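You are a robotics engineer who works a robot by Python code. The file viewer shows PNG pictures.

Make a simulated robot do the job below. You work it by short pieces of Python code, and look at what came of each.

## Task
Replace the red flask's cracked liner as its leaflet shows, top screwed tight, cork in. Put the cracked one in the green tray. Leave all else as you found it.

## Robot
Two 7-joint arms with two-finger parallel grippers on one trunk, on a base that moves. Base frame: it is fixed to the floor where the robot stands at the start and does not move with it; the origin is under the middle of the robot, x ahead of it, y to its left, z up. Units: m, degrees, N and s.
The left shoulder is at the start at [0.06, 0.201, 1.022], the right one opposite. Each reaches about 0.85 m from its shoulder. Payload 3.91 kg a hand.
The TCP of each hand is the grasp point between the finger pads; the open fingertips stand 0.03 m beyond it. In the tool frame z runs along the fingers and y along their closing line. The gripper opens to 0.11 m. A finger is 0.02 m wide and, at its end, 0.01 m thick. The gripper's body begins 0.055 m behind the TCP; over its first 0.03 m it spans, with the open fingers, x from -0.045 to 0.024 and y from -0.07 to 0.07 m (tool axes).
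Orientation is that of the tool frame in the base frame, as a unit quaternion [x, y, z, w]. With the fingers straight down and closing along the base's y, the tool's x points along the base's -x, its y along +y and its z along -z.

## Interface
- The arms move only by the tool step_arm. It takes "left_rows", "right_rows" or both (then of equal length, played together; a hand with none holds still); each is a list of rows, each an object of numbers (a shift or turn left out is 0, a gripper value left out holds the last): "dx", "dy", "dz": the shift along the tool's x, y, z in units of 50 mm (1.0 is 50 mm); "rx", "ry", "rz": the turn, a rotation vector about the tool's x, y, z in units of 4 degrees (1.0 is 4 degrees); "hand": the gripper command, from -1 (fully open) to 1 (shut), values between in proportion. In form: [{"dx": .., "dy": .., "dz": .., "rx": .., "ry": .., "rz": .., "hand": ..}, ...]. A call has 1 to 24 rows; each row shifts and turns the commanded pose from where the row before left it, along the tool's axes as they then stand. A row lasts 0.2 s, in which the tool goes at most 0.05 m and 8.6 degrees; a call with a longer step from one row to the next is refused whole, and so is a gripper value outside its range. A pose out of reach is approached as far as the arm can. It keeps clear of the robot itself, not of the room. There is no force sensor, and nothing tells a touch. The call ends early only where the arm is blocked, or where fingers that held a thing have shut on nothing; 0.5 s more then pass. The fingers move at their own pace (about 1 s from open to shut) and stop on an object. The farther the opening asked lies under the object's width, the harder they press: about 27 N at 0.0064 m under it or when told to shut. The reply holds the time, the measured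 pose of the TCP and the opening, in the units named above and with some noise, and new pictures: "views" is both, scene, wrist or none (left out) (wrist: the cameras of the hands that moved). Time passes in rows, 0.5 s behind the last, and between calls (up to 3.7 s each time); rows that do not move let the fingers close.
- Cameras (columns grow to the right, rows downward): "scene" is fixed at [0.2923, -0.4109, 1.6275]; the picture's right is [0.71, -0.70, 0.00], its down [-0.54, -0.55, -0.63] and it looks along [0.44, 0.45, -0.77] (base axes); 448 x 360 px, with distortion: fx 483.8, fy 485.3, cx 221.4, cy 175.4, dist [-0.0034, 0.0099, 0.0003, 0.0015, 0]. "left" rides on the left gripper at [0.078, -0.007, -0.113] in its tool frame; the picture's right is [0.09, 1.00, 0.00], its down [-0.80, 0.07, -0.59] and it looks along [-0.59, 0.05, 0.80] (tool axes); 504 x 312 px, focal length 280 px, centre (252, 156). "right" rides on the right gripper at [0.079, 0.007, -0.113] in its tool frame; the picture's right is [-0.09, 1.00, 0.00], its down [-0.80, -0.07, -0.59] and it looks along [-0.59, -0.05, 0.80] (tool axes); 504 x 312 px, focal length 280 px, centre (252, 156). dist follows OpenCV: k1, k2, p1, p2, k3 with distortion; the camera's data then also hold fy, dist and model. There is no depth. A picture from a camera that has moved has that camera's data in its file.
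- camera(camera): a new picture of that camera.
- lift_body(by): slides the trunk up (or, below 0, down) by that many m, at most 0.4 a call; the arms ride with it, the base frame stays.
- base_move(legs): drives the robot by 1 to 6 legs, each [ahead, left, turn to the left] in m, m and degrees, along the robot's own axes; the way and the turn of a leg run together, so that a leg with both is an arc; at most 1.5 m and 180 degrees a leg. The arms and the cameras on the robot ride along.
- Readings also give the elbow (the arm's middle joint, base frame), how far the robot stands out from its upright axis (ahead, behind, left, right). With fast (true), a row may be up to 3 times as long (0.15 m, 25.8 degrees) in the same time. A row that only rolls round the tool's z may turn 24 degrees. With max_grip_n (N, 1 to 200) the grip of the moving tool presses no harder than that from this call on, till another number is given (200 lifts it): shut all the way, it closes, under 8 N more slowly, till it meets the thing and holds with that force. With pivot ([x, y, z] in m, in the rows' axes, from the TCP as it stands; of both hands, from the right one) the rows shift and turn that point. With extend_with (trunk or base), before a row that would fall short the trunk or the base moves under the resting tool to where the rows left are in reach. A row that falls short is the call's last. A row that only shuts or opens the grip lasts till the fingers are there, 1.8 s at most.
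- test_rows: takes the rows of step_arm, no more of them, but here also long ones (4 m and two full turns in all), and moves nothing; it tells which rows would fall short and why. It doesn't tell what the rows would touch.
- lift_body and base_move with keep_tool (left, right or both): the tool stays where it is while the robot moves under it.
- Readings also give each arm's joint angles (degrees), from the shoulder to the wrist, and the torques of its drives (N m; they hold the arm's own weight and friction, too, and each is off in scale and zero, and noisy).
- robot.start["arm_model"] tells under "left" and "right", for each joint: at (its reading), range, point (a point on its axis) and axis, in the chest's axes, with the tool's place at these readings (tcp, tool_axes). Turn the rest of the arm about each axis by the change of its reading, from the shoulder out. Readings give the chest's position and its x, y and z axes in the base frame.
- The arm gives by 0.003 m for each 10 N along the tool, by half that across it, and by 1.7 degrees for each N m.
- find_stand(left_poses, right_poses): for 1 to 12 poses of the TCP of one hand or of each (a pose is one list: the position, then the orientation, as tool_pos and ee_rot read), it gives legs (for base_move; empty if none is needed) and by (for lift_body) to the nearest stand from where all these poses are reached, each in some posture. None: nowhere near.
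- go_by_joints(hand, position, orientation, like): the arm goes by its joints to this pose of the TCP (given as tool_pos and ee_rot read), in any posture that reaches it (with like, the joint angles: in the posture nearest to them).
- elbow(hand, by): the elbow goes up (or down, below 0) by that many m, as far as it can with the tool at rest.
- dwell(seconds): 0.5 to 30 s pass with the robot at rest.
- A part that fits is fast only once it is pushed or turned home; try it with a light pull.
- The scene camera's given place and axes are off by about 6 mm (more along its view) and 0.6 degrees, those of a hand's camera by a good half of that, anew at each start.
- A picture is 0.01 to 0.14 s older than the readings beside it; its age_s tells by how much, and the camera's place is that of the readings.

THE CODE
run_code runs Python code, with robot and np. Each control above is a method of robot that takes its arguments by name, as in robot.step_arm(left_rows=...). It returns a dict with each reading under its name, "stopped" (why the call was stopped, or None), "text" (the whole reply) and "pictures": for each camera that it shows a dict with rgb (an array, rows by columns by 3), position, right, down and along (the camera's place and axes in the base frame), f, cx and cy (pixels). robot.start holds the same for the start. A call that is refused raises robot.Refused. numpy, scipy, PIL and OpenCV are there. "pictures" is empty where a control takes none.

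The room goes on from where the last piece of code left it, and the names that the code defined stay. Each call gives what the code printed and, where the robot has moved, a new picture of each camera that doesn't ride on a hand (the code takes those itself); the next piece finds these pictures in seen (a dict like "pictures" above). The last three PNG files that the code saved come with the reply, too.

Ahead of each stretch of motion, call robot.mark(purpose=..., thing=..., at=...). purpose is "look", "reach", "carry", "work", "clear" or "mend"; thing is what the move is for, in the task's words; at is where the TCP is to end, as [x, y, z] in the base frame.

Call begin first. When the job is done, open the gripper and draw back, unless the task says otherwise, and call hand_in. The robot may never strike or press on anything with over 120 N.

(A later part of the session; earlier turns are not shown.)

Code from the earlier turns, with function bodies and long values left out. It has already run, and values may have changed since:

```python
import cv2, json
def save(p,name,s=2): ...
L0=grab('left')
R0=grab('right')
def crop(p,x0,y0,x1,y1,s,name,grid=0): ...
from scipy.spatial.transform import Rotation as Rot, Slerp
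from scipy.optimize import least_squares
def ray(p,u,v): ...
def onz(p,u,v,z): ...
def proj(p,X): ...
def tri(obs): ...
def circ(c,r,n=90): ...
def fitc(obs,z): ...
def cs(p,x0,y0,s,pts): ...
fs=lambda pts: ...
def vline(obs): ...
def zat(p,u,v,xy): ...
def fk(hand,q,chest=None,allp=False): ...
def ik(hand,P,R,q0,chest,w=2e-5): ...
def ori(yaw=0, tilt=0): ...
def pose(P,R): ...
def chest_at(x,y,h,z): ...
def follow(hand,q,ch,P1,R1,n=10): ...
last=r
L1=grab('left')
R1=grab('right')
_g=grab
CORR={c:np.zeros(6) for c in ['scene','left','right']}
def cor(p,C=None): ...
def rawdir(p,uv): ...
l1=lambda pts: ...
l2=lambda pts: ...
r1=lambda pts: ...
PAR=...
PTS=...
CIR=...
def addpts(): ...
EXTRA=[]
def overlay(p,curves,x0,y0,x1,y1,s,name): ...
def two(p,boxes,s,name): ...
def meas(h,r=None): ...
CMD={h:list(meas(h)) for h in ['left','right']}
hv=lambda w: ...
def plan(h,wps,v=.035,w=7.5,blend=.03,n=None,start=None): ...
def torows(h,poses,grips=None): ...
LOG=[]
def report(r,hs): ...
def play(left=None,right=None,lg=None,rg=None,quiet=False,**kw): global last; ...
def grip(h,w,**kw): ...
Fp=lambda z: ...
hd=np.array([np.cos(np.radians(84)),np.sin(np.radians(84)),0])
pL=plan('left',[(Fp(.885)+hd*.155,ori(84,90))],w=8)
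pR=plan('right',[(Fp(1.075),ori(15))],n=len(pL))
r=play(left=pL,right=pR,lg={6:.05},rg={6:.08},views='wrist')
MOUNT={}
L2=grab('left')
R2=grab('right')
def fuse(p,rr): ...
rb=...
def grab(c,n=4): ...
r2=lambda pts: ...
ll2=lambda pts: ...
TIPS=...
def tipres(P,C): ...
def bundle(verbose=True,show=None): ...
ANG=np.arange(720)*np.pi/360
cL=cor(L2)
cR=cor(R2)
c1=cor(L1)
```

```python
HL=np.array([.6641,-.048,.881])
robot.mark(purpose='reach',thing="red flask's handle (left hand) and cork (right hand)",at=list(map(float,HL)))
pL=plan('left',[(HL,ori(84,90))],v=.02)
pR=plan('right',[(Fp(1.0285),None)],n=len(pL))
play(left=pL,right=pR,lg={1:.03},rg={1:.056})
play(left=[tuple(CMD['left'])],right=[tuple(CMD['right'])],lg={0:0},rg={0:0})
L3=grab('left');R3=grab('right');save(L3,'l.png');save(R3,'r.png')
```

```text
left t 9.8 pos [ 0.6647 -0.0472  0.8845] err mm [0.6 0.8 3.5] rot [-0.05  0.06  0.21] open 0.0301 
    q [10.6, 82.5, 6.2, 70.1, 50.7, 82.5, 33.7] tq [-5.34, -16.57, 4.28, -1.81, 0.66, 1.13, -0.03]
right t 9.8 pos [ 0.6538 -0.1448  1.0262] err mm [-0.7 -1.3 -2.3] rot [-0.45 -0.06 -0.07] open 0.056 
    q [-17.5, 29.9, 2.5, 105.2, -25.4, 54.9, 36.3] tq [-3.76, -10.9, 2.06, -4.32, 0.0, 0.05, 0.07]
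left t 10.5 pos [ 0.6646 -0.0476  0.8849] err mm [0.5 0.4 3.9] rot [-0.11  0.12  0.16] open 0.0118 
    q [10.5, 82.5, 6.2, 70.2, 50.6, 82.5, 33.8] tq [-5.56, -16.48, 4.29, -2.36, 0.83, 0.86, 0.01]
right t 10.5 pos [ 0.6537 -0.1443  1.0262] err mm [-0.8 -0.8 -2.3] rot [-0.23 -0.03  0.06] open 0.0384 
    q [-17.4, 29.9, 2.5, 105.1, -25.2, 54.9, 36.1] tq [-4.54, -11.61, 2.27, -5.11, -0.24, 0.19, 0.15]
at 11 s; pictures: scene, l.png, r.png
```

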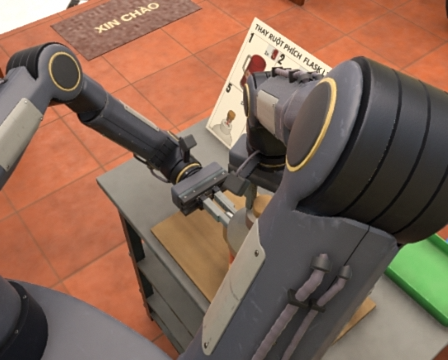

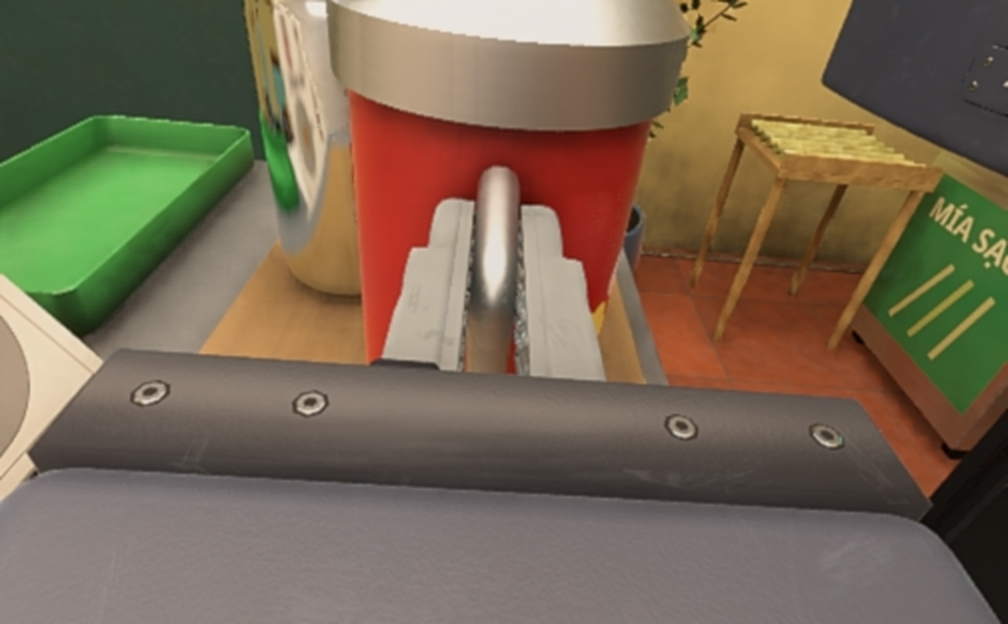

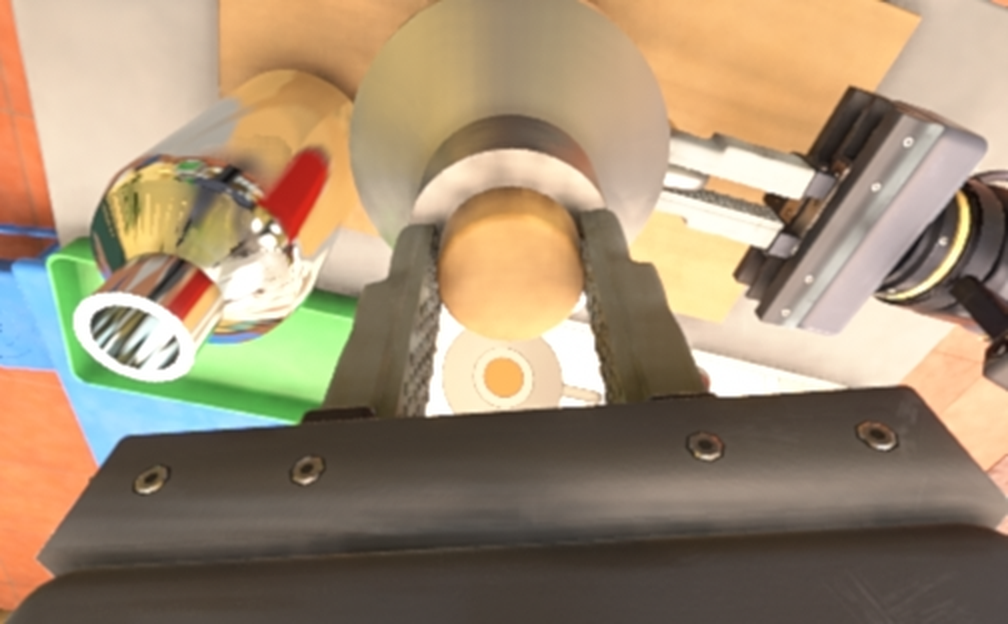

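```python
from scipy.ndimage import map_coordinates, gaussian_filter
def arc(c,r,a0,a1,step=6):
    a=np.radians(np.arange(a0,a1+.1,step)); return np.c_[c[0]+r*np.cos(a),c[1]+r*np.sin(a),np.full(len(a),c[2])]
def edges(p,c,r,arcs,win=4,step=6,thr=4):
    q=cor(p); im=p['rgb'].astype(float); out=[]
    for a0,a1 in arcs:
        U=proj(q,arc(c,r,a0,a1,step)); U2=proj(q,arc(c,r,a0+.5,a1+.5,step))
        for u,u2 in zip(U,U2):
            t=(u2-u)/np.linalg.norm(u2-u); n=np.array([-t[1],t[0]]); s=np.arange(-win-1,win+1.01,.25)
            pts=u+s[:,None]*n
            if pts.min()<0 or pts[:,0].max()>im.shape[1]-1 or pts[:,1].max()>im.shape[0]-1: continue
            v=np.mean([[map_coordinates(im[:,:,k],(pts+o*t).T[::-1],order=1) for k in range(3)] for o in (-1,0,1)],0)
            g=np.linalg.norm(np.gradient(gaussian_filter(v,(0,2)),axis=1),axis=0)*4
            j=4+g[4:-4].argmax()
            if g[j]>thr and 4<j<len(s)-5: out.append((p,*pts[j]))
    return out
def cres(q,obs,c,r):
    dd=np.array([ray(q,u,v) for _,u,v in obs])
    Q=np.array(c)+r*np.c_[np.cos(ANG),np.sin(ANG),0*ANG]-q['position']; Qn=Q/np.linalg.norm(Q,axis=1)[:,None]
    j=(dd@Qn.T).argmax(1); w=np.cross(Qn[j],Qn[(j+1)%len(ANG)]-Qn[j-1]); w/=np.linalg.norm(w,axis=1)[:,None]
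    return (w*dd).sum(1)*q['f']
def fitshift(p,circles,free=(0,1,2),win=4,name=None,box=(130,0,380,210),s=5,d0=(0,0,0)):
    q=cor(p); d=np.array(d0,float)
    for w_ in (win,2.5):
        E=[edges(p,np.array(c)+d,r,a,w_) for c,r,a in circles]
        def f(x):
            dd=d.copy(); dd[list(free)]=x; return np.concatenate([cres(q,e,np.array(c)+dd,r) for e,(c,r,a) in zip(E,circles) if e])
        o=least_squares(f,d[list(free)],loss='cauchy',f_scale=.5,x_scale=.002); d[list(free)]=o.x
    if name: overlay(p,[circ(np.array(c)+d,r) for c,r,a in circles],*box,s,name)
    return d,round(float(np.median(np.abs(o.fun))),2),len(o.fun)
print('R2',fitshift(R2,[(Fp(PAR['zsh']),.06,[(70,320)]),(Fp(PAR['zneck']),.03,[(0,360)])]))
print('R3',fitshift(R3,[(Fp(PAR['zsh']),.06,[(70,320)]),(Fp(PAR['zneck']),.03,[(125,265)])],name='r.png'))
print('L2',fitshift(L2,[(Fp(PAR['zsh']),.06,[(20,150)]),(Fp(PAR['zsk']),.06,[(20,150)])],free=(2,)))
print('L3',fitshift(L3,[(Fp(PAR['zsh']),.06,[(25,145)]),(Fp(PAR['zsk']),.06,[(25,145)])],free=(2,),name='l.png'))
print(last['text'])
```

```text
R2 (array([ 0.0009,  0.0003, -0.0003]), 0.23, 89)
R3 (array([ 0.0024, -0.0003, -0.0026]), 0.02, 57)
L2 (array([0.    , 0.    , 0.0008]), 0.25, 33)
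L3 (array([0.   , 0.   , 0.002]), 0.32, 40)
time_s: 10.5
left_tool_pos: [0.6646, -0.0476, 0.8849]
left_ee_rot: [0.474, -0.524, 0.474, 0.526]
left_opening: 0.0118
left_joint angles: [10.5, 82.5, 6.2, 70.2, 50.6, 82.5, 33.8]
left_joint torques: [-5.56, -16.48, 4.29, -2.36, 0.83, 0.86, 0.01]
left_elbow: [0.52, 0.2142, 1.1433]
right_tool_pos: [0.6537, -0.1443, 1.0262]
right_ee_rot: [-0.131, 0.991, -0.002, 0.0]
right_opening: 0.0384
right_joint angles: [-17.4, 29.9, 2.5, 105.1, -25.2, 54.9, 36.1]
right_joint torques: [-4.54, -11.61, 2.27, -5.11, -0.24, 0.19, 0.15]
right_elbow: [0.4898, -0.3403, 1.4134]
left joints allow a turn about the tool's z of: [260.0, -140.0]
right joints allow a turn about the tool's z of: [210.0, -230.0]
trunk travel left (down, up): [-0.565, 0.025]
robot x, y, heading: [0.2107, -0.1515, 14.9]
stands out: [0.599, 0.287, 0.346, 0.322]
chest position: [0.213, -0.1502, 1.1197]
chest axes: [[0.9661, 0.2583, -0.0023], [-0.2583, 0.9661, -0.0001], [0.0022, 0.0007, 1.0]]
at 11 s; pictures: r.png, l.png
```

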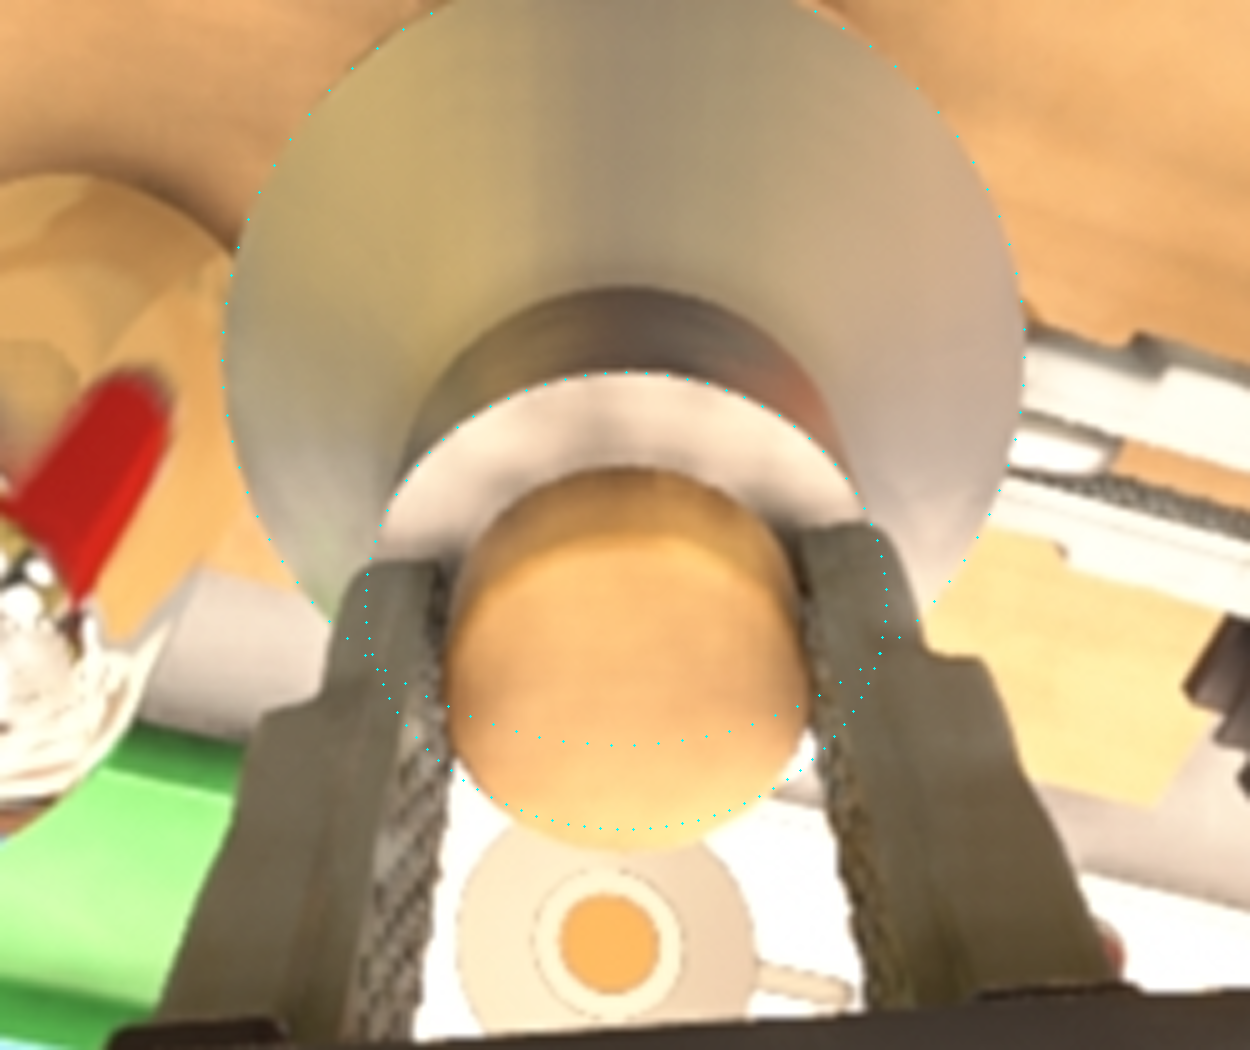

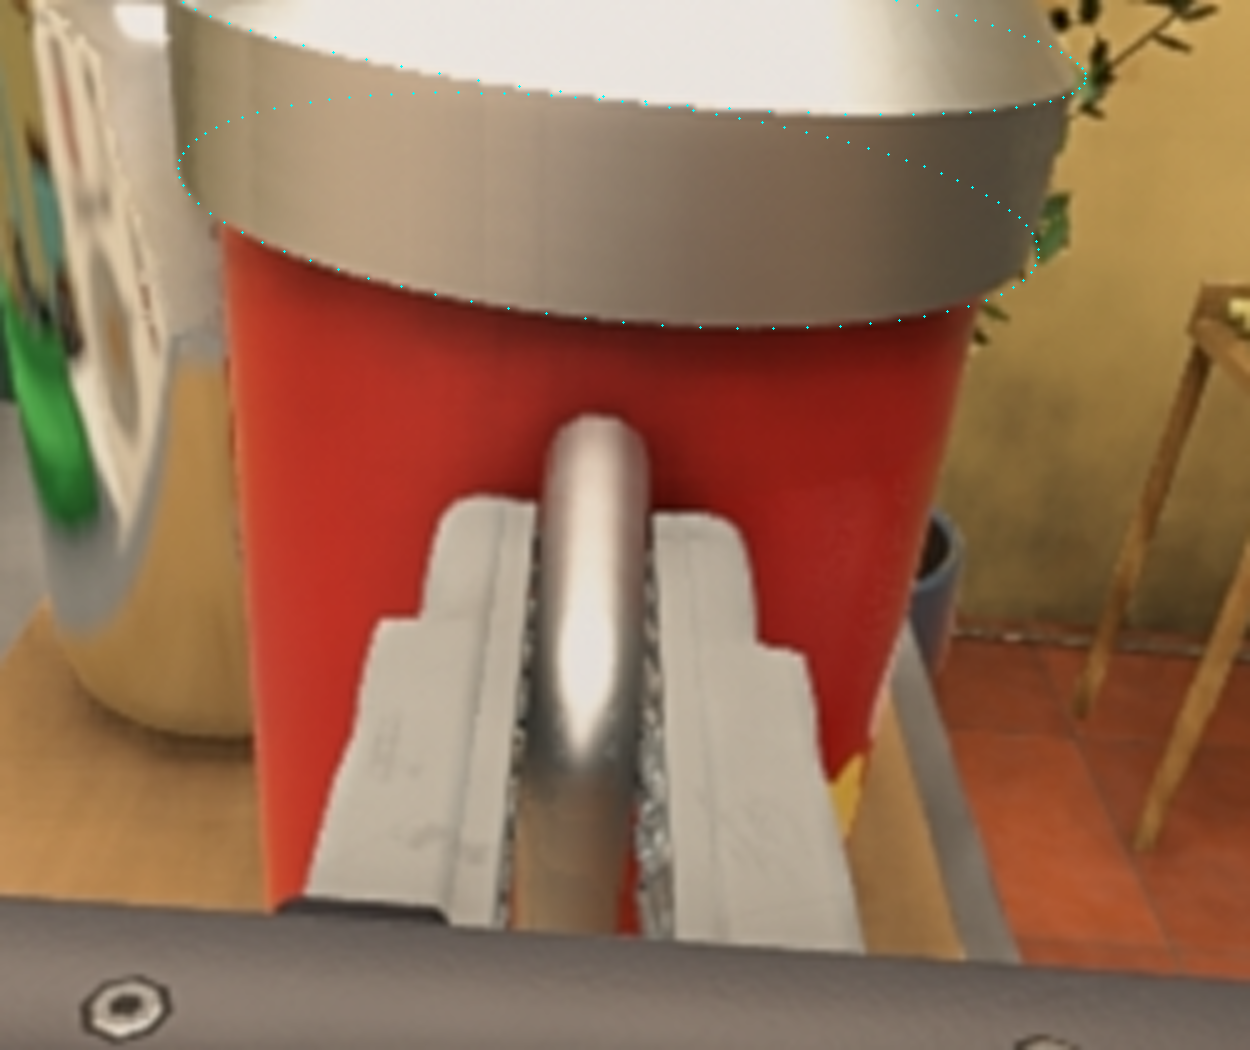

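```python
def atpose(p,P_,R_):
    m=MOUNT[p['cam']]; q=dict(p); q['position']=P_+R_@m['position']
    for k in ['right','down','along']: q[k]=R_@m[k]
    q['tp']=(P_,R_); return q
Np=lambda z:np.array([PAR['Nx'],PAR['Ny'],z])
R2c=atpose(R2,*LOG[0][1]['right']);R3c=atpose(R3,*CMD['right'])
for n,p,a in [('R2',R2,[(0,360)]),('R2c',R2c,[(0,360)]),('R3',R3,[(125,265)]),('R3c',R3c,[(125,265)])]:
    print(n,fitshift(p,[(Fp(PAR['zsh']),.06,[(70,320)]),(Fp(PAR['zneck']),.03,a)]),'lip',fitshift(p,[(Np(PAR['zlip']),.0215,[(0,360)])],win=2.5,free=(0,1)),fitshift(p,[(Np(PAR['zlip']),.0215,[(0,360)])],win=2.5))
    print('    sh',fitshift(p,[(Fp(PAR['zsh']),.06,[(70,320)])]),'neck',fitshift(p,[(Fp(PAR['zneck']),.03,a)]),'cork',fitshift(p,[(Fp(PAR['zcork']),.0195,[(0,360)])]))
```

```text
R2 (array([ 0.0009,  0.0003, -0.0003]), 0.23, 89) lip (array([0.0007, 0.0004, 0.    ]), 0.17, 60) (array([ 0.0008,  0.0003, -0.0002]), 0.16, 60)
    sh (array([ 0.0014,  0.0003, -0.0016]), 0.14, 28) neck (array([0.0007, 0.0002, 0.0002]), 0.02, 61) cork (array([0.0005, 0.0002, 0.0004]), 0.3, 55)
R2c (array([ 0.0005,  0.0003, -0.0004]), 0.22, 89) lip (array([0.0002, 0.0005, 0.    ]), 0.19, 60) (array([ 0.0004,  0.0004, -0.0002]), 0.18, 60)
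    sh (array([ 0.0012,  0.0004, -0.0016]), 0.16, 28) neck (array([0.0003, 0.0002, 0.0002]), 0.01, 61) cork (array([-0.0012,  0.    ,  0.0045]), 0.55, 57)
R3 (array([ 0.0024, -0.0003, -0.0026]), 0.02, 57) lip (array([-0.0009,  0.0009,  0.    ]), 0.19, 61) (array([ 0.0004, -0.0001, -0.0014]), 0.16, 61)
    sh (array([ 0.0024, -0.0003, -0.0026]), 0.21, 33) neck (array([ 0.0028, -0.0003, -0.0039]), 0.01, 24) cork (array([ 0.0027, -0.0005, -0.0023]), 0.47, 61)
R3c (array([ 0.003 ,  0.001 , -0.0002]), 0.25, 57) lip (array([0.0013, 0.0008, 0.    ]), 0.16, 61) (array([0.0012, 0.0009, 0.0001]), 0.16, 61)
    sh (array([ 0.0031,  0.0011, -0.0002]), 0.17, 33) neck (array([ 0.0034,  0.0006, -0.0012]), 0.06, 24) cork (array([ 0.0035,  0.0006, -0.0002]), 0.47, 61)
at 11 s; pictures: none, as the robot has not moved
```

```python
def grab(c,n=4):
    p=_g(c,n); p['cam']=c
    return p if c=='scene' else atpose(p,*CMD[c])
robot.mark(purpose='work',thing='cork',at=list(map(float,Fp(1.085))))
play(right=plan('right',[(Fp(1.085),None)],v=.01))
S4=grab('scene');L4=grab('left');R4=grab('right');save(L4,'l.png');crop(R4,150,0,360,200,5,'r.png',10);crop(S4,190,110,330,260,7,'s.png',10)
```

```text
right t 12.5 pos [ 0.6525 -0.1432  1.0846] err mm [-2.   0.3 -0.4] rot [-0.47  0.05 -0.18] open 0.0383 
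    q [-19.1, 24.8, 4.0, 100.6, -22.7, 64.8, 34.5] tq [-4.2, -10.81, 2.44, -5.56, -0.01, 0.07, 0.07]
at 13 s; pictures: scene, l.png, r.png, s.png
```

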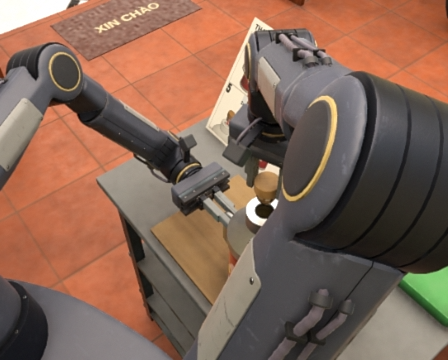

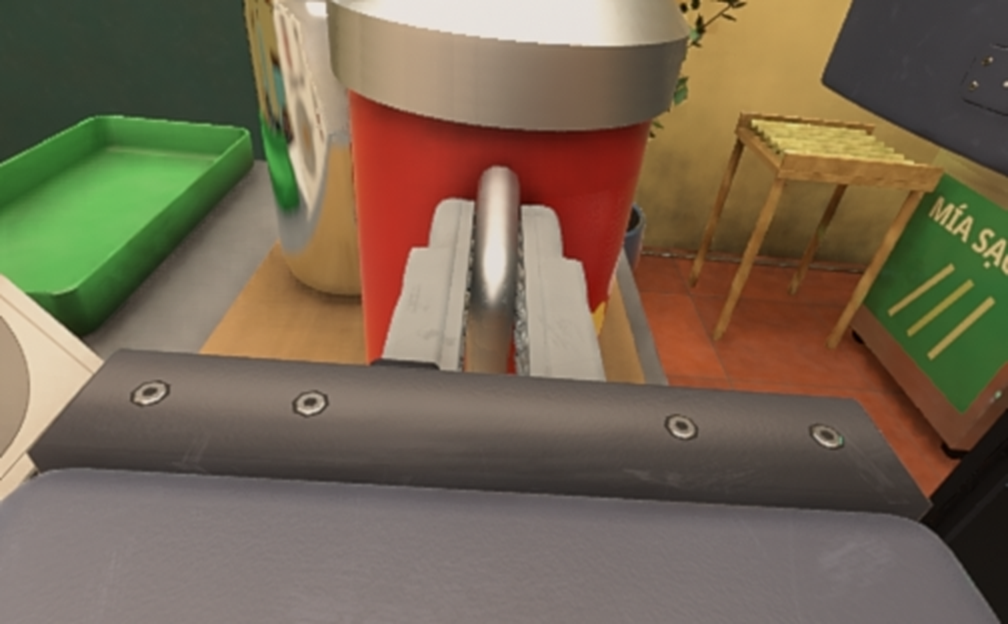

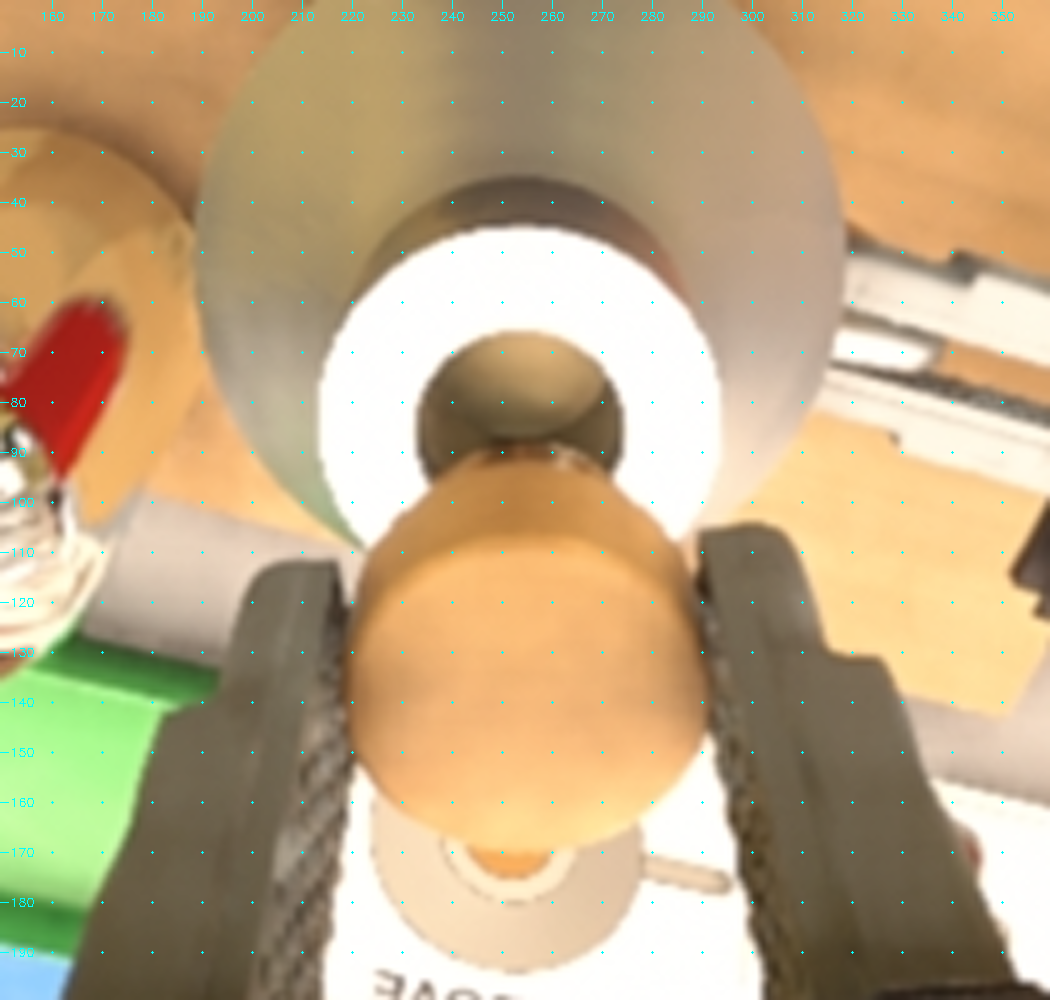

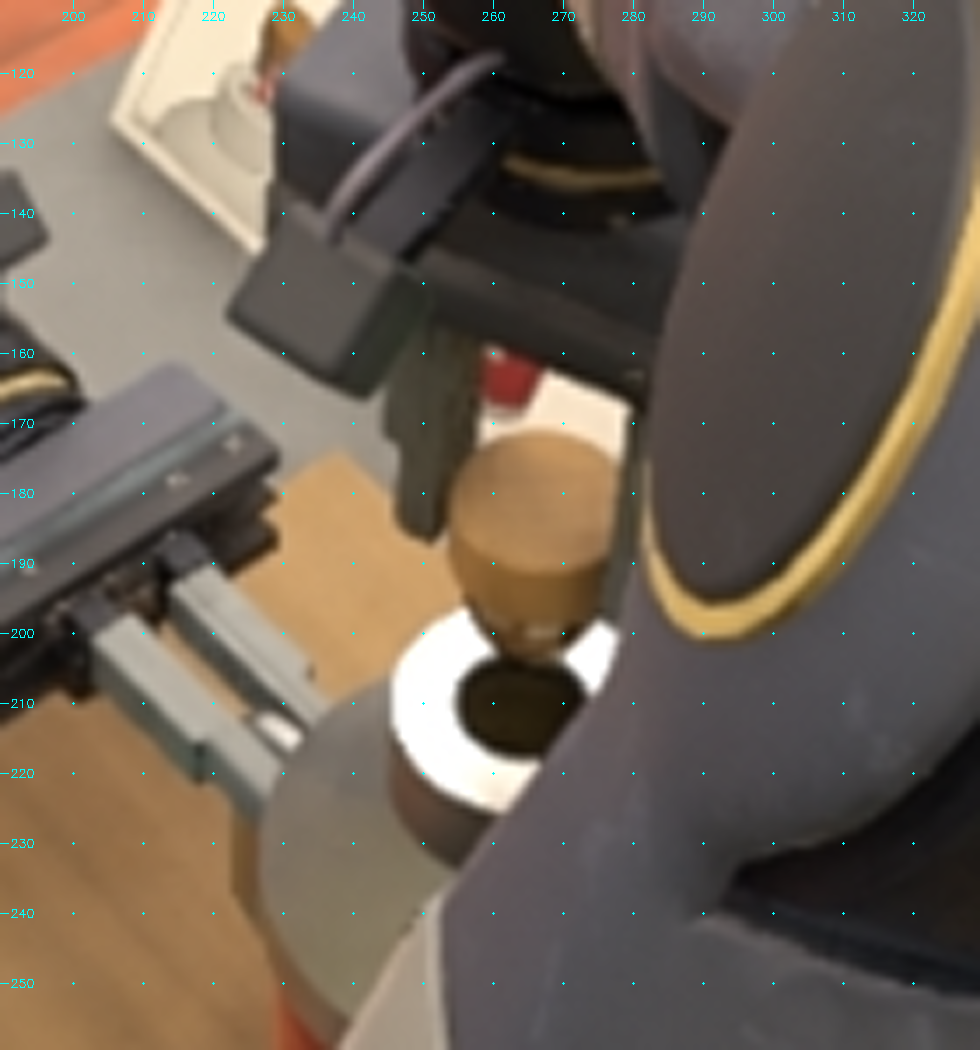

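```python
S4=grab('scene',12)
def gam(p,g=.55):
    q=dict(p); q['rgb']=(255*(p['rgb']/255.)**g).astype(np.uint8); return q
d=fitshift(R4,[(Fp(1.0687),.0195,[(0,360)])],d0=(.003,0,0)); print('cork',d)
print('top',fitshift(R4,[(Fp(PAR['zsh']),.06,[(70,320)]),(Fp(PAR['zneck']),.03,[(80,310)])],d0=(.003,0,0)),'lip',fitshift(R4,[(Np(PAR['zlip']),.0215,[(0,360)])],win=2.5))
ck=Fp(1.0687)+d[0]
crop(gam(S4),240,165,290,225,18,'s.png',5)
cS=cor(S4)
print(proj(cS,ck))
for L in [.036,.040,.044,.048]:
    print(L,[ (r_,proj(cS,circ(ck-[0,0,L],r_))[:,1].max().round(1),proj(cor(R4),circ(ck-[0,0,L],r_))[:,1].min().round(1)) for r_ in [.008,.01,.012,.014]])
crop(L1,235,150,270,185,24,'l.png',0)
crop(gam(R4,.8),220,60,290,120,14,'r.png',10)
```

```text
cork (array([ 0.0037,  0.0007, -0.0001]), 0.49, 59)
top (array([ 0.0036,  0.0007, -0.001 ]), 0.23, 68) lip (array([ 0.0018,  0.001 , -0.0008]), 0.15, 60)
[[268.2208 179.9995]]
0.036 [(0.008, np.float64(199.0), np.float64(98.7)), (0.01, np.float64(200.0), np.float64(95.6)), (0.012, np.float64(201.1), np.float64(92.6)), (0.014, np.float64(202.1), np.float64(89.5))]
0.04 [(0.008, np.float64(200.5), np.float64(96.0)), (0.01, np.float64(201.6), np.float64(93.0)), (0.012, np.float64(202.6), np.float64(90.0)), (0.014, np.float64(203.7), np.float64(86.9))]
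0.044 [(0.008, np.float64(202.1), np.float64(93.3)), (0.01, np.float64(203.1), np.float64(90.4)), (0.012, np.float64(204.2), np.float64(87.4)), (0.014, np.float64(205.2), np.float64(84.4))]
0.048 [(0.008, np.float64(203.6), np.float64(90.8)), (0.01, np.float64(204.7), np.float64(87.9)), (0.012, np.float64(205.7), np.float64(85.0)), (0.014, np.float64(206.8), np.float64(82.0))]
at 13 s; pictures: s.png, l.png, r.png
```

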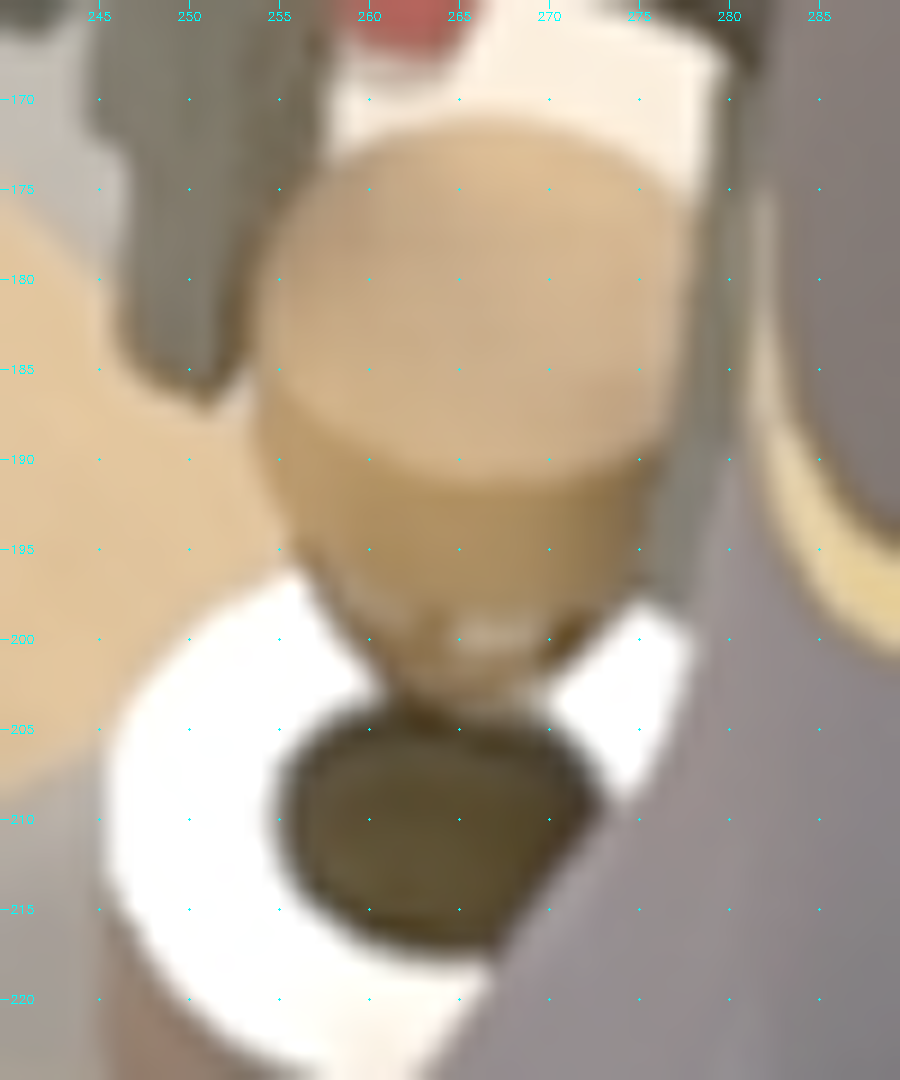

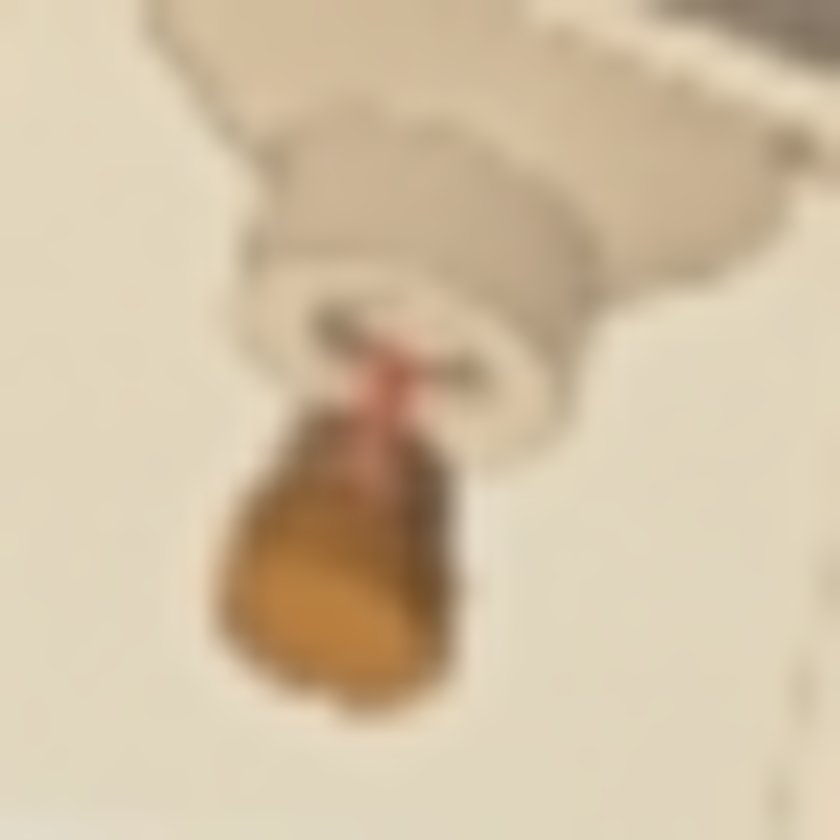

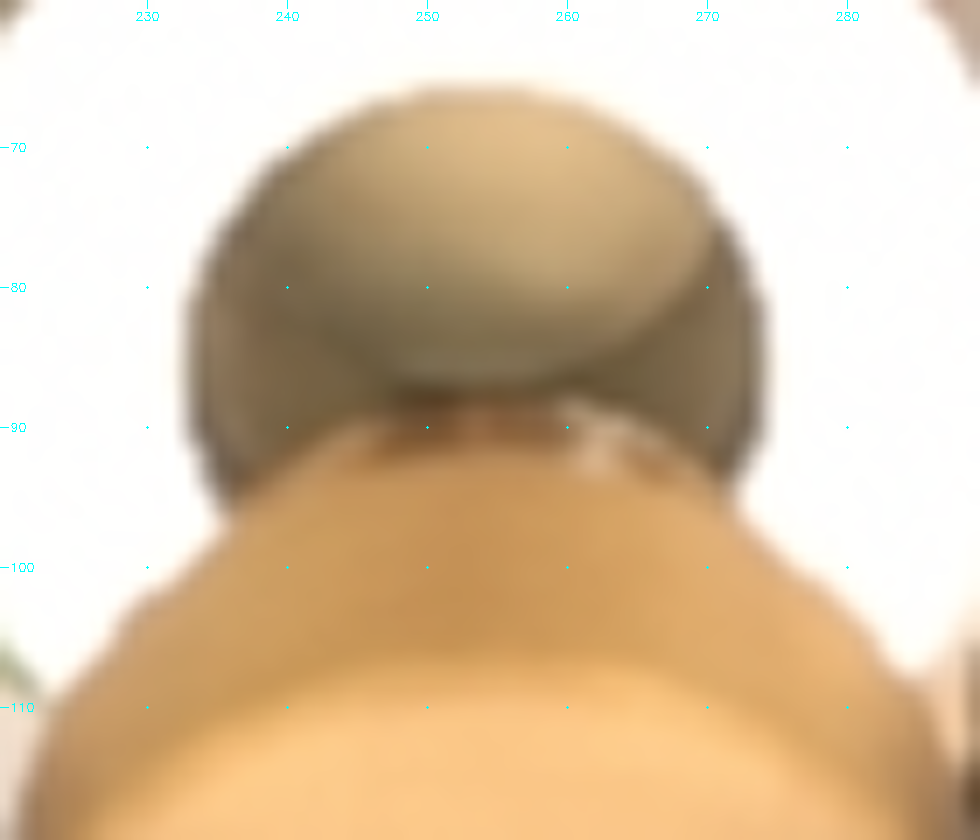

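```python
CK=np.array([.578,-.283])
robot.mark(purpose='carry',thing='cork',at=[.578,-.283,.805])
pR=plan('right',[([*CK,1.07],ori(28)),([*CK,.835],ori(30))],blend=.08,v=.04)
print(len(pR),robot.test_rows(right_rows=torows('right',pR))['text'])
play(right=pR)
R5=grab('right');S5=grab('scene');crop(R5,0,0,504,220,3,'r.png',20)
```

```text
12 every row is in reach
right t 15.3 pos [ 0.5787 -0.2861  0.8358] err mm [ 0.7 -3.1  0.8] rot [-0.25  0.05  0.13] open 0.0383 
    q [-10.9, 47.0, -23.8, 131.0, -51.8, 4.1, 31.0] tq [-4.39, -11.72, 0.73, -0.4, -0.01, 0.05, 0.04]
at 15 s; pictures: scene, r.png
```

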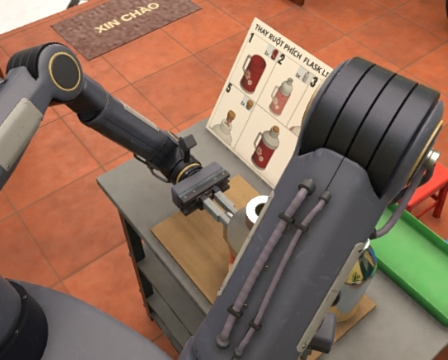

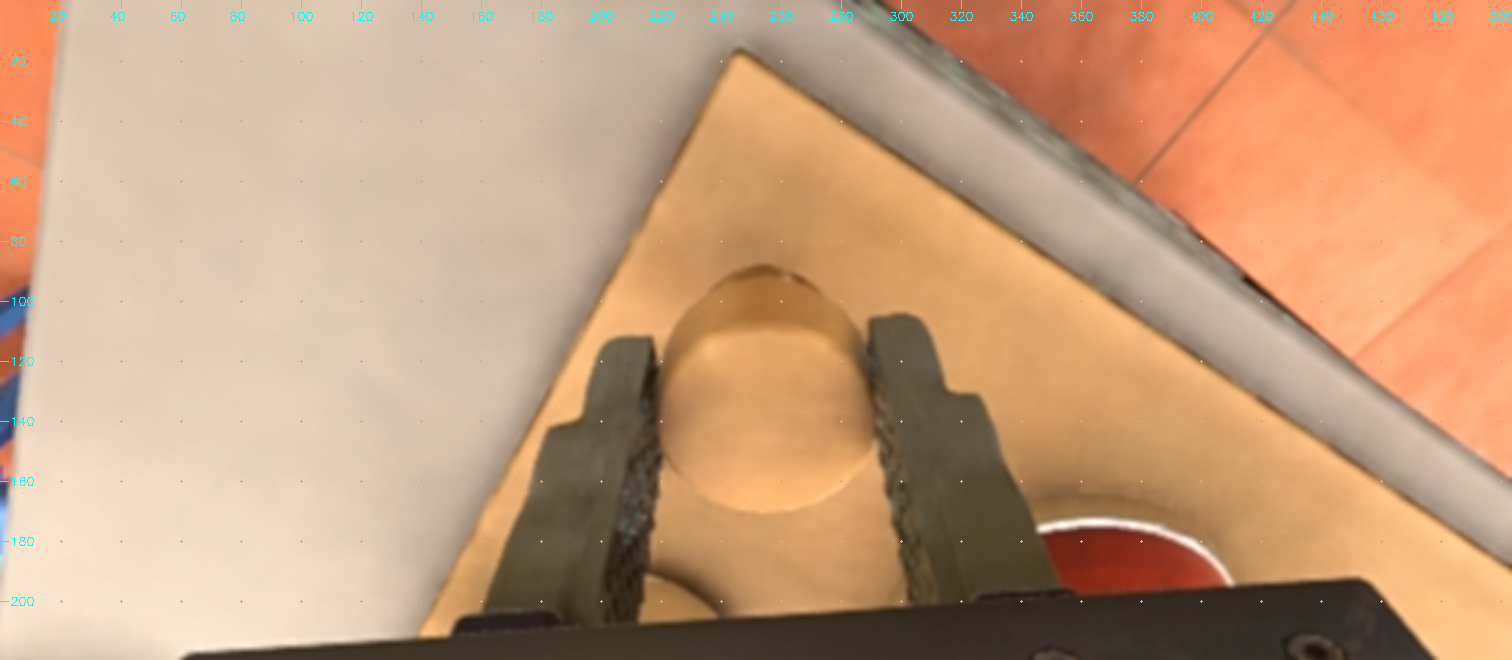

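```python
def side(A,B,X): 
    t=(B-A)[:2]/np.linalg.norm((B-A)[:2]); v=(X-A)[:2]; return t[0]*v[1]-t[1]*v[0]
c0=cor(R0)
for nm,c5 in [('cmd',cor(R5)),('meas',cor(atpose(R5,*meas('right'))))]:
    print(nm,tri([(c5,246,16),(c0,268,121.6)]))
    for z in [.74,.745,.75,.755]:
        NR=onz(c5,246,16,z); NL=onz(cor(L1),269.8,6.9,z); FR=onz(cor(R1),255,81.6,z)
        tNR=onz(c0,188.3,107.7,z); tFR=onz(c0,200,208,z)
        print(z,'near',round(side(NR,NL,onz(c5,500,186.7,z)),4),'right',round(side(NR,FR,onz(c5,139.5,211.5,z)),4),'tab',round(side(tNR,tFR,onz(c5,22,2,z)),4),round(side(tNR,tFR,onz(c5,4,160,z)),4),onz(c5,22,2,z),onz(c5,4,160,z))
    print(fitshift(c5|{},[(Fp(PAR['zbase']),.0557,[(190,290)])],free=(2,),win=2.5) if 0 else '', [zat(c5,u,v,Fp(0)[:2]-.0557*np.array([np.cos(.9),np.sin(.9)])) for u,v in [(365,173.5),(365,165)]])
crop(R5,320,140,440,210,10,'r.png',10)
crop(R5,200,0,320,70,10,'r2.png',10)
```

```text
cmd (array([ 0.539 , -0.309 ,  0.7494]), [array([-3.5381, -2.3244]), array([1.5822, 0.0619])])
0.74 near -0.0003 right 0.003 tab 0.0078 0.008 [ 0.5937 -0.4394  0.74  ] [ 0.7415 -0.4567  0.74  ]
0.745 near -0.0001 right 0.0031 tab 0.0094 0.0095 [ 0.5915 -0.4364  0.745 ] [ 0.7357 -0.4533  0.745 ]
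0.75 near 0.0 right 0.0033 tab 0.011 0.0111 [ 0.5894 -0.4334  0.75  ] [ 0.73   -0.4499  0.75  ]
0.755 near 0.0002 right 0.0034 tab 0.0125 0.0127 [ 0.5873 -0.4304  0.755 ] [ 0.7242 -0.4465  0.755 ]
 [array([ 0.6   , -0.1743,  0.7715]), array([ 0.5972, -0.1731,  0.7631])]
meas (array([ 0.5405, -0.3106,  0.7462]), [array([-1.1519, -0.743 ]), array([0.5213, 0.0143])])
0.74 near -0.0003 right 0.0005 tab 0.0037 0.0042 [ 0.5953 -0.4437  0.74  ] [ 0.7441 -0.4608  0.74  ]
0.745 near -0.0001 right 0.0007 tab 0.0053 0.0058 [ 0.5931 -0.4407  0.745 ] [ 0.7383 -0.4574  0.745 ]
0.75 near 0.0 right 0.0009 tab 0.0068 0.0074 [ 0.591  -0.4377  0.75  ] [ 0.7326 -0.454   0.75  ]
0.755 near 0.0002 right 0.0011 tab 0.0084 0.0089 [ 0.5889 -0.4347  0.755 ] [ 0.7268 -0.4505  0.755 ]
 [array([ 0.6018, -0.1755,  0.7692]), array([ 0.599 , -0.1742,  0.7606])]
at 15 s; pictures: r.png, r2.png
```

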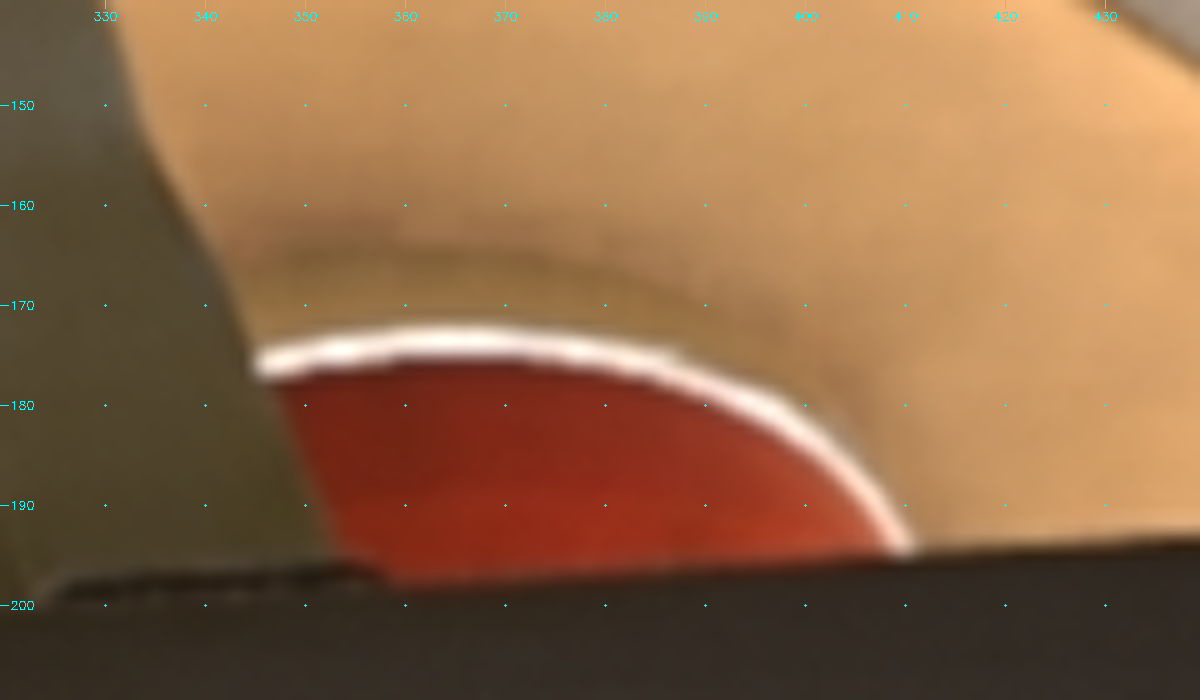

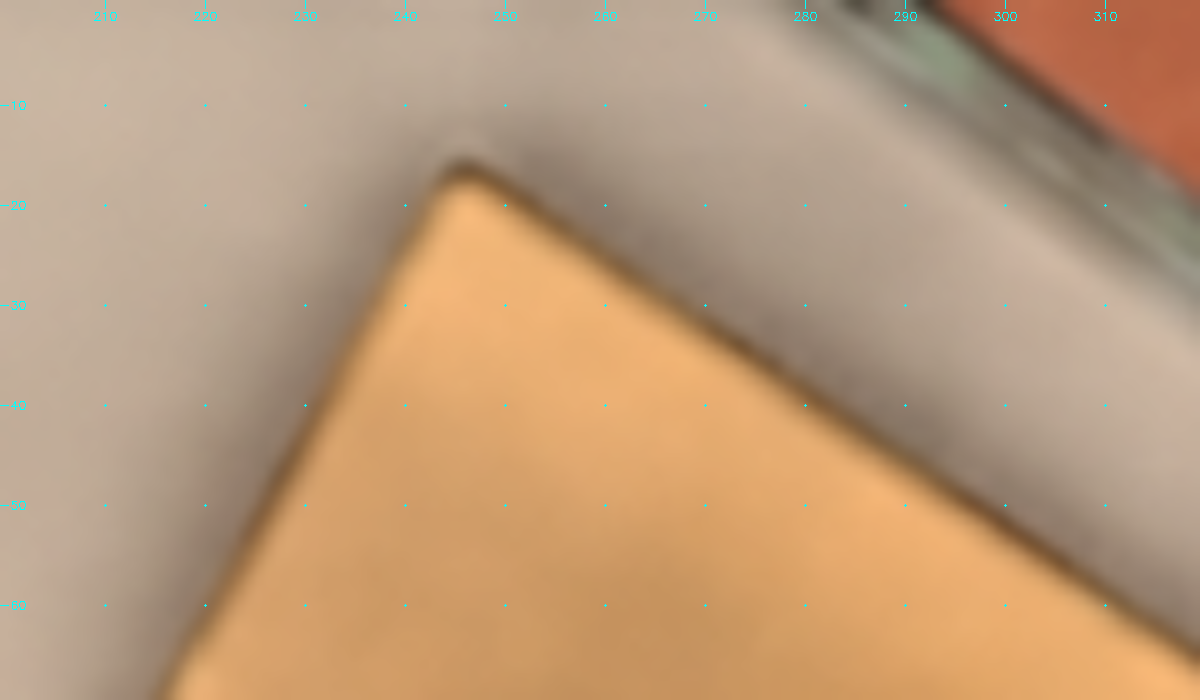

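```python
def rebase(h,k=.5):
    P_,R_=meas(h); CMD[h][0]=CMD[h][0]+k*(P_-CMD[h][0])
    CMD[h][1]=Rot.from_rotvec(k*.6*Rot.from_matrix(R_@CMD[h][1].T).as_rotvec()).as_matrix()@CMD[h][1]
rebase('right')
play(right=plan('right',[([*CK,.804],ori(30))],v=.012))
R6=grab('right');crop(R6,160,0,360,210,5,'r.png',20)
```

```text
right t 16.7 pos [ 0.5764 -0.2827  0.8045] err mm [-1.6  0.3  0.5] rot [-0.08 -0.14  0.02] open 0.0383 
    q [-14.4, 56.3, -29.0, 129.1, -49.9, -4.7, 32.2] tq [-5.2, -11.61, -0.37, 0.55, 0.07, -0.08, 0.09]
at 17 s; pictures: scene, r.png
```

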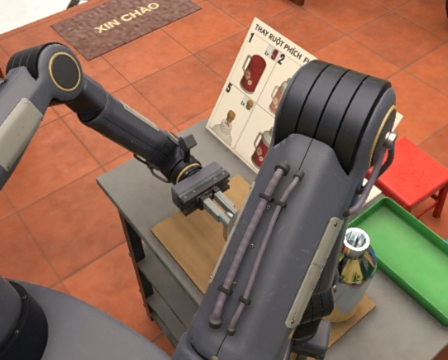

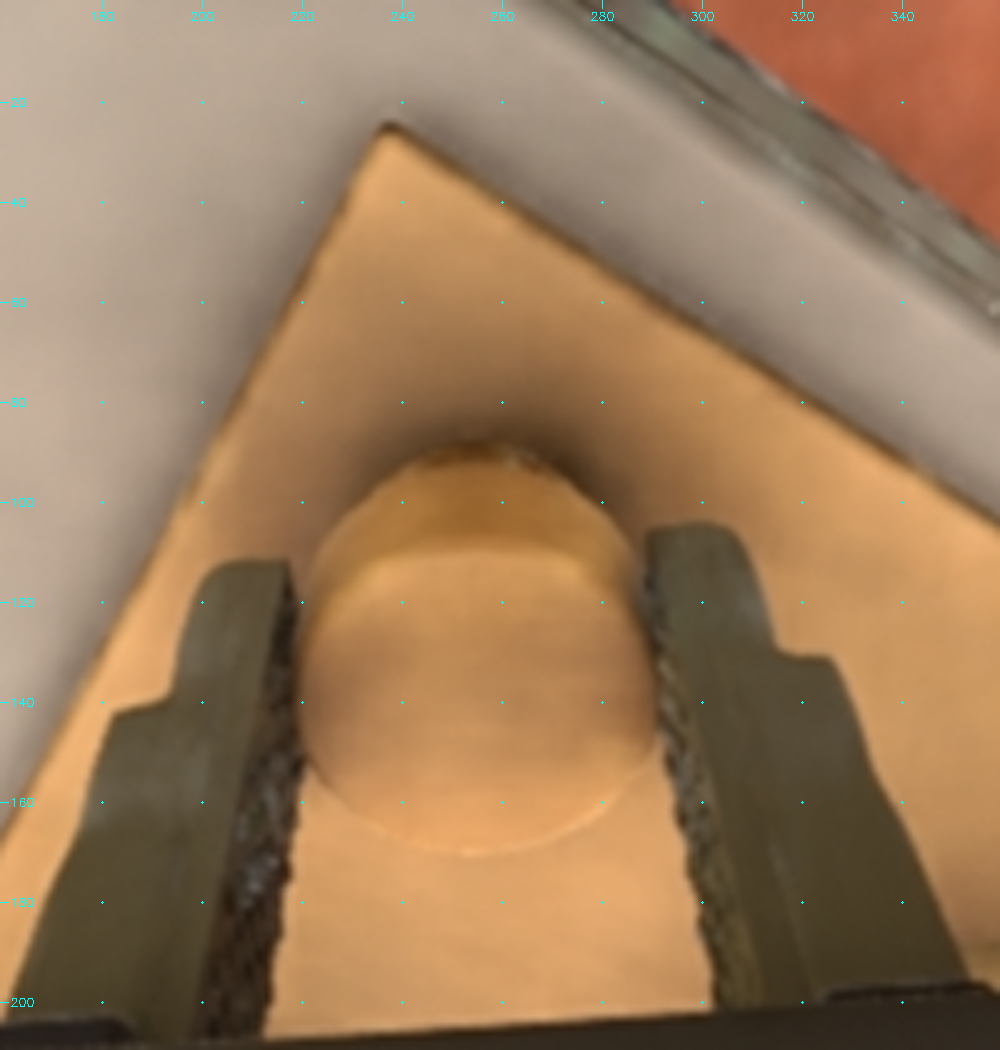

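```python
def relshift(a,b,box):
    x0,y0,x1,y1=box
    def pr(p):
        g=np.log(p['rgb'].astype(np.float32).mean(2)+5); g=cv2.GaussianBlur(g,(0,0),.8)-cv2.GaussianBlur(g,(0,0),3); return g[y0:y1,x0:x1].copy()
    W=np.eye(2,3,dtype=np.float32); cc,W=cv2.findTransformECC(pr(a),pr(b),W,cv2.MOTION_TRANSLATION,(3,100,1e-5),None,1); return W[:,2].round(2),round(cc,2)
print('cork edge',relshift(R5,R6,(230,155,280,176)),relshift(R5,R6,(230,102,280,120)),'finger',relshift(R5,R6,(190,105,215,145)))
def lineedge(p,a,b,n=25,win=5):
    a=np.array(a,float);b=np.array(b,float);t=(b-a)/np.linalg.norm(b-a);nr=np.array([-t[1],t[0]]);im=p['rgb'].astype(float);out=[]
    for k in np.linspace(0,1,n):
        s=np.arange(-win,win+.01,.1);pts=a+(b-a)*k+s[:,None]*nr
        v=np.mean([[map_coordinates(im[:,:,c],(pts+o*t).T[::-1],order=1,mode='nearest') for c in range(3)] for o in (-1,0,1)],0)
        g=np.linalg.norm(np.gradient(gaussian_filter(v,(0,5)),axis=1),axis=0); out.append(pts[g.argmax()])
    return np.array(out)
crop(R6,0,0,504,220,3,'r.png',20)
c5=cor(atpose(R5,*meas('right',LOG[-2][0])));c6=cor(atpose(R6,*meas('right')))
for z in [.74,.745,.75,.755]:
    out=[]
    for a,b in [((238,30),(145,200)),((260,26),(495,184)),((21,10),(12,85)),((300,15),(495,163))]:
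        E5=np.array([onz(c5,*u,z) for u in lineedge(R5,a,b)]); cen=E5.mean(0); t=np.linalg.svd(E5-cen)[2][0]; t*=np.sign(t@(E5[-1]-E5[0]))
        uv=proj(c6,E5); ok=(uv[:,0]>3)&(uv[:,0]<500)&(uv[:,1]>2)&(uv[:,1]<190)
        if ok.sum()<3: out.append(None); continue
        E6=np.array([onz(c6,*u,z) for u in lineedge(R6,uv[ok][0],uv[ok][-1],win=7)])
        out.append(np.round(np.polyfit((E6-cen)@t,[side(cen,cen+t,e) for e in E6],1),4))
    print(z,out)
for nm,p in [('5',atpose(R5,*meas('right',LOG[-2][0]))),('6',atpose(R6,*meas('right')))]:
    print(fitshift(p,[(Fp(PAR['zbase']),.056,[(165,225)])],free=(2,),win=6,d0=(0,0,.002)))
```

```text
cork edge (array([-0.89,  0.57], dtype=float32), 0.74) (array([-0.59,  0.26], dtype=float32), 0.83) finger (array([-0.18, -0.03], dtype=float32), 0.88)
0.74 [array([ 0.0038, -0.0003]), array([-0.0009,  0.0008]), None, array([0.0141, 0.0019])]
0.745 [array([ 0.0032, -0.0003]), array([-0.0009,  0.001 ]), None, array([0.0138, 0.0019])]
0.75 [array([ 0.0029, -0.0003]), array([-0.0009,  0.0012]), None, array([0.0119, 0.0019])]
0.755 [array([ 0.0065, -0.0002]), array([-0.001 ,  0.0014]), None, array([0.0117, 0.002 ])]
(array([0.    , 0.    , 0.0037]), 0.69, 10)
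(array([ 0.    ,  0.    , -0.0019]), 0.28, 5)
at 17 s; pictures: r.png
```

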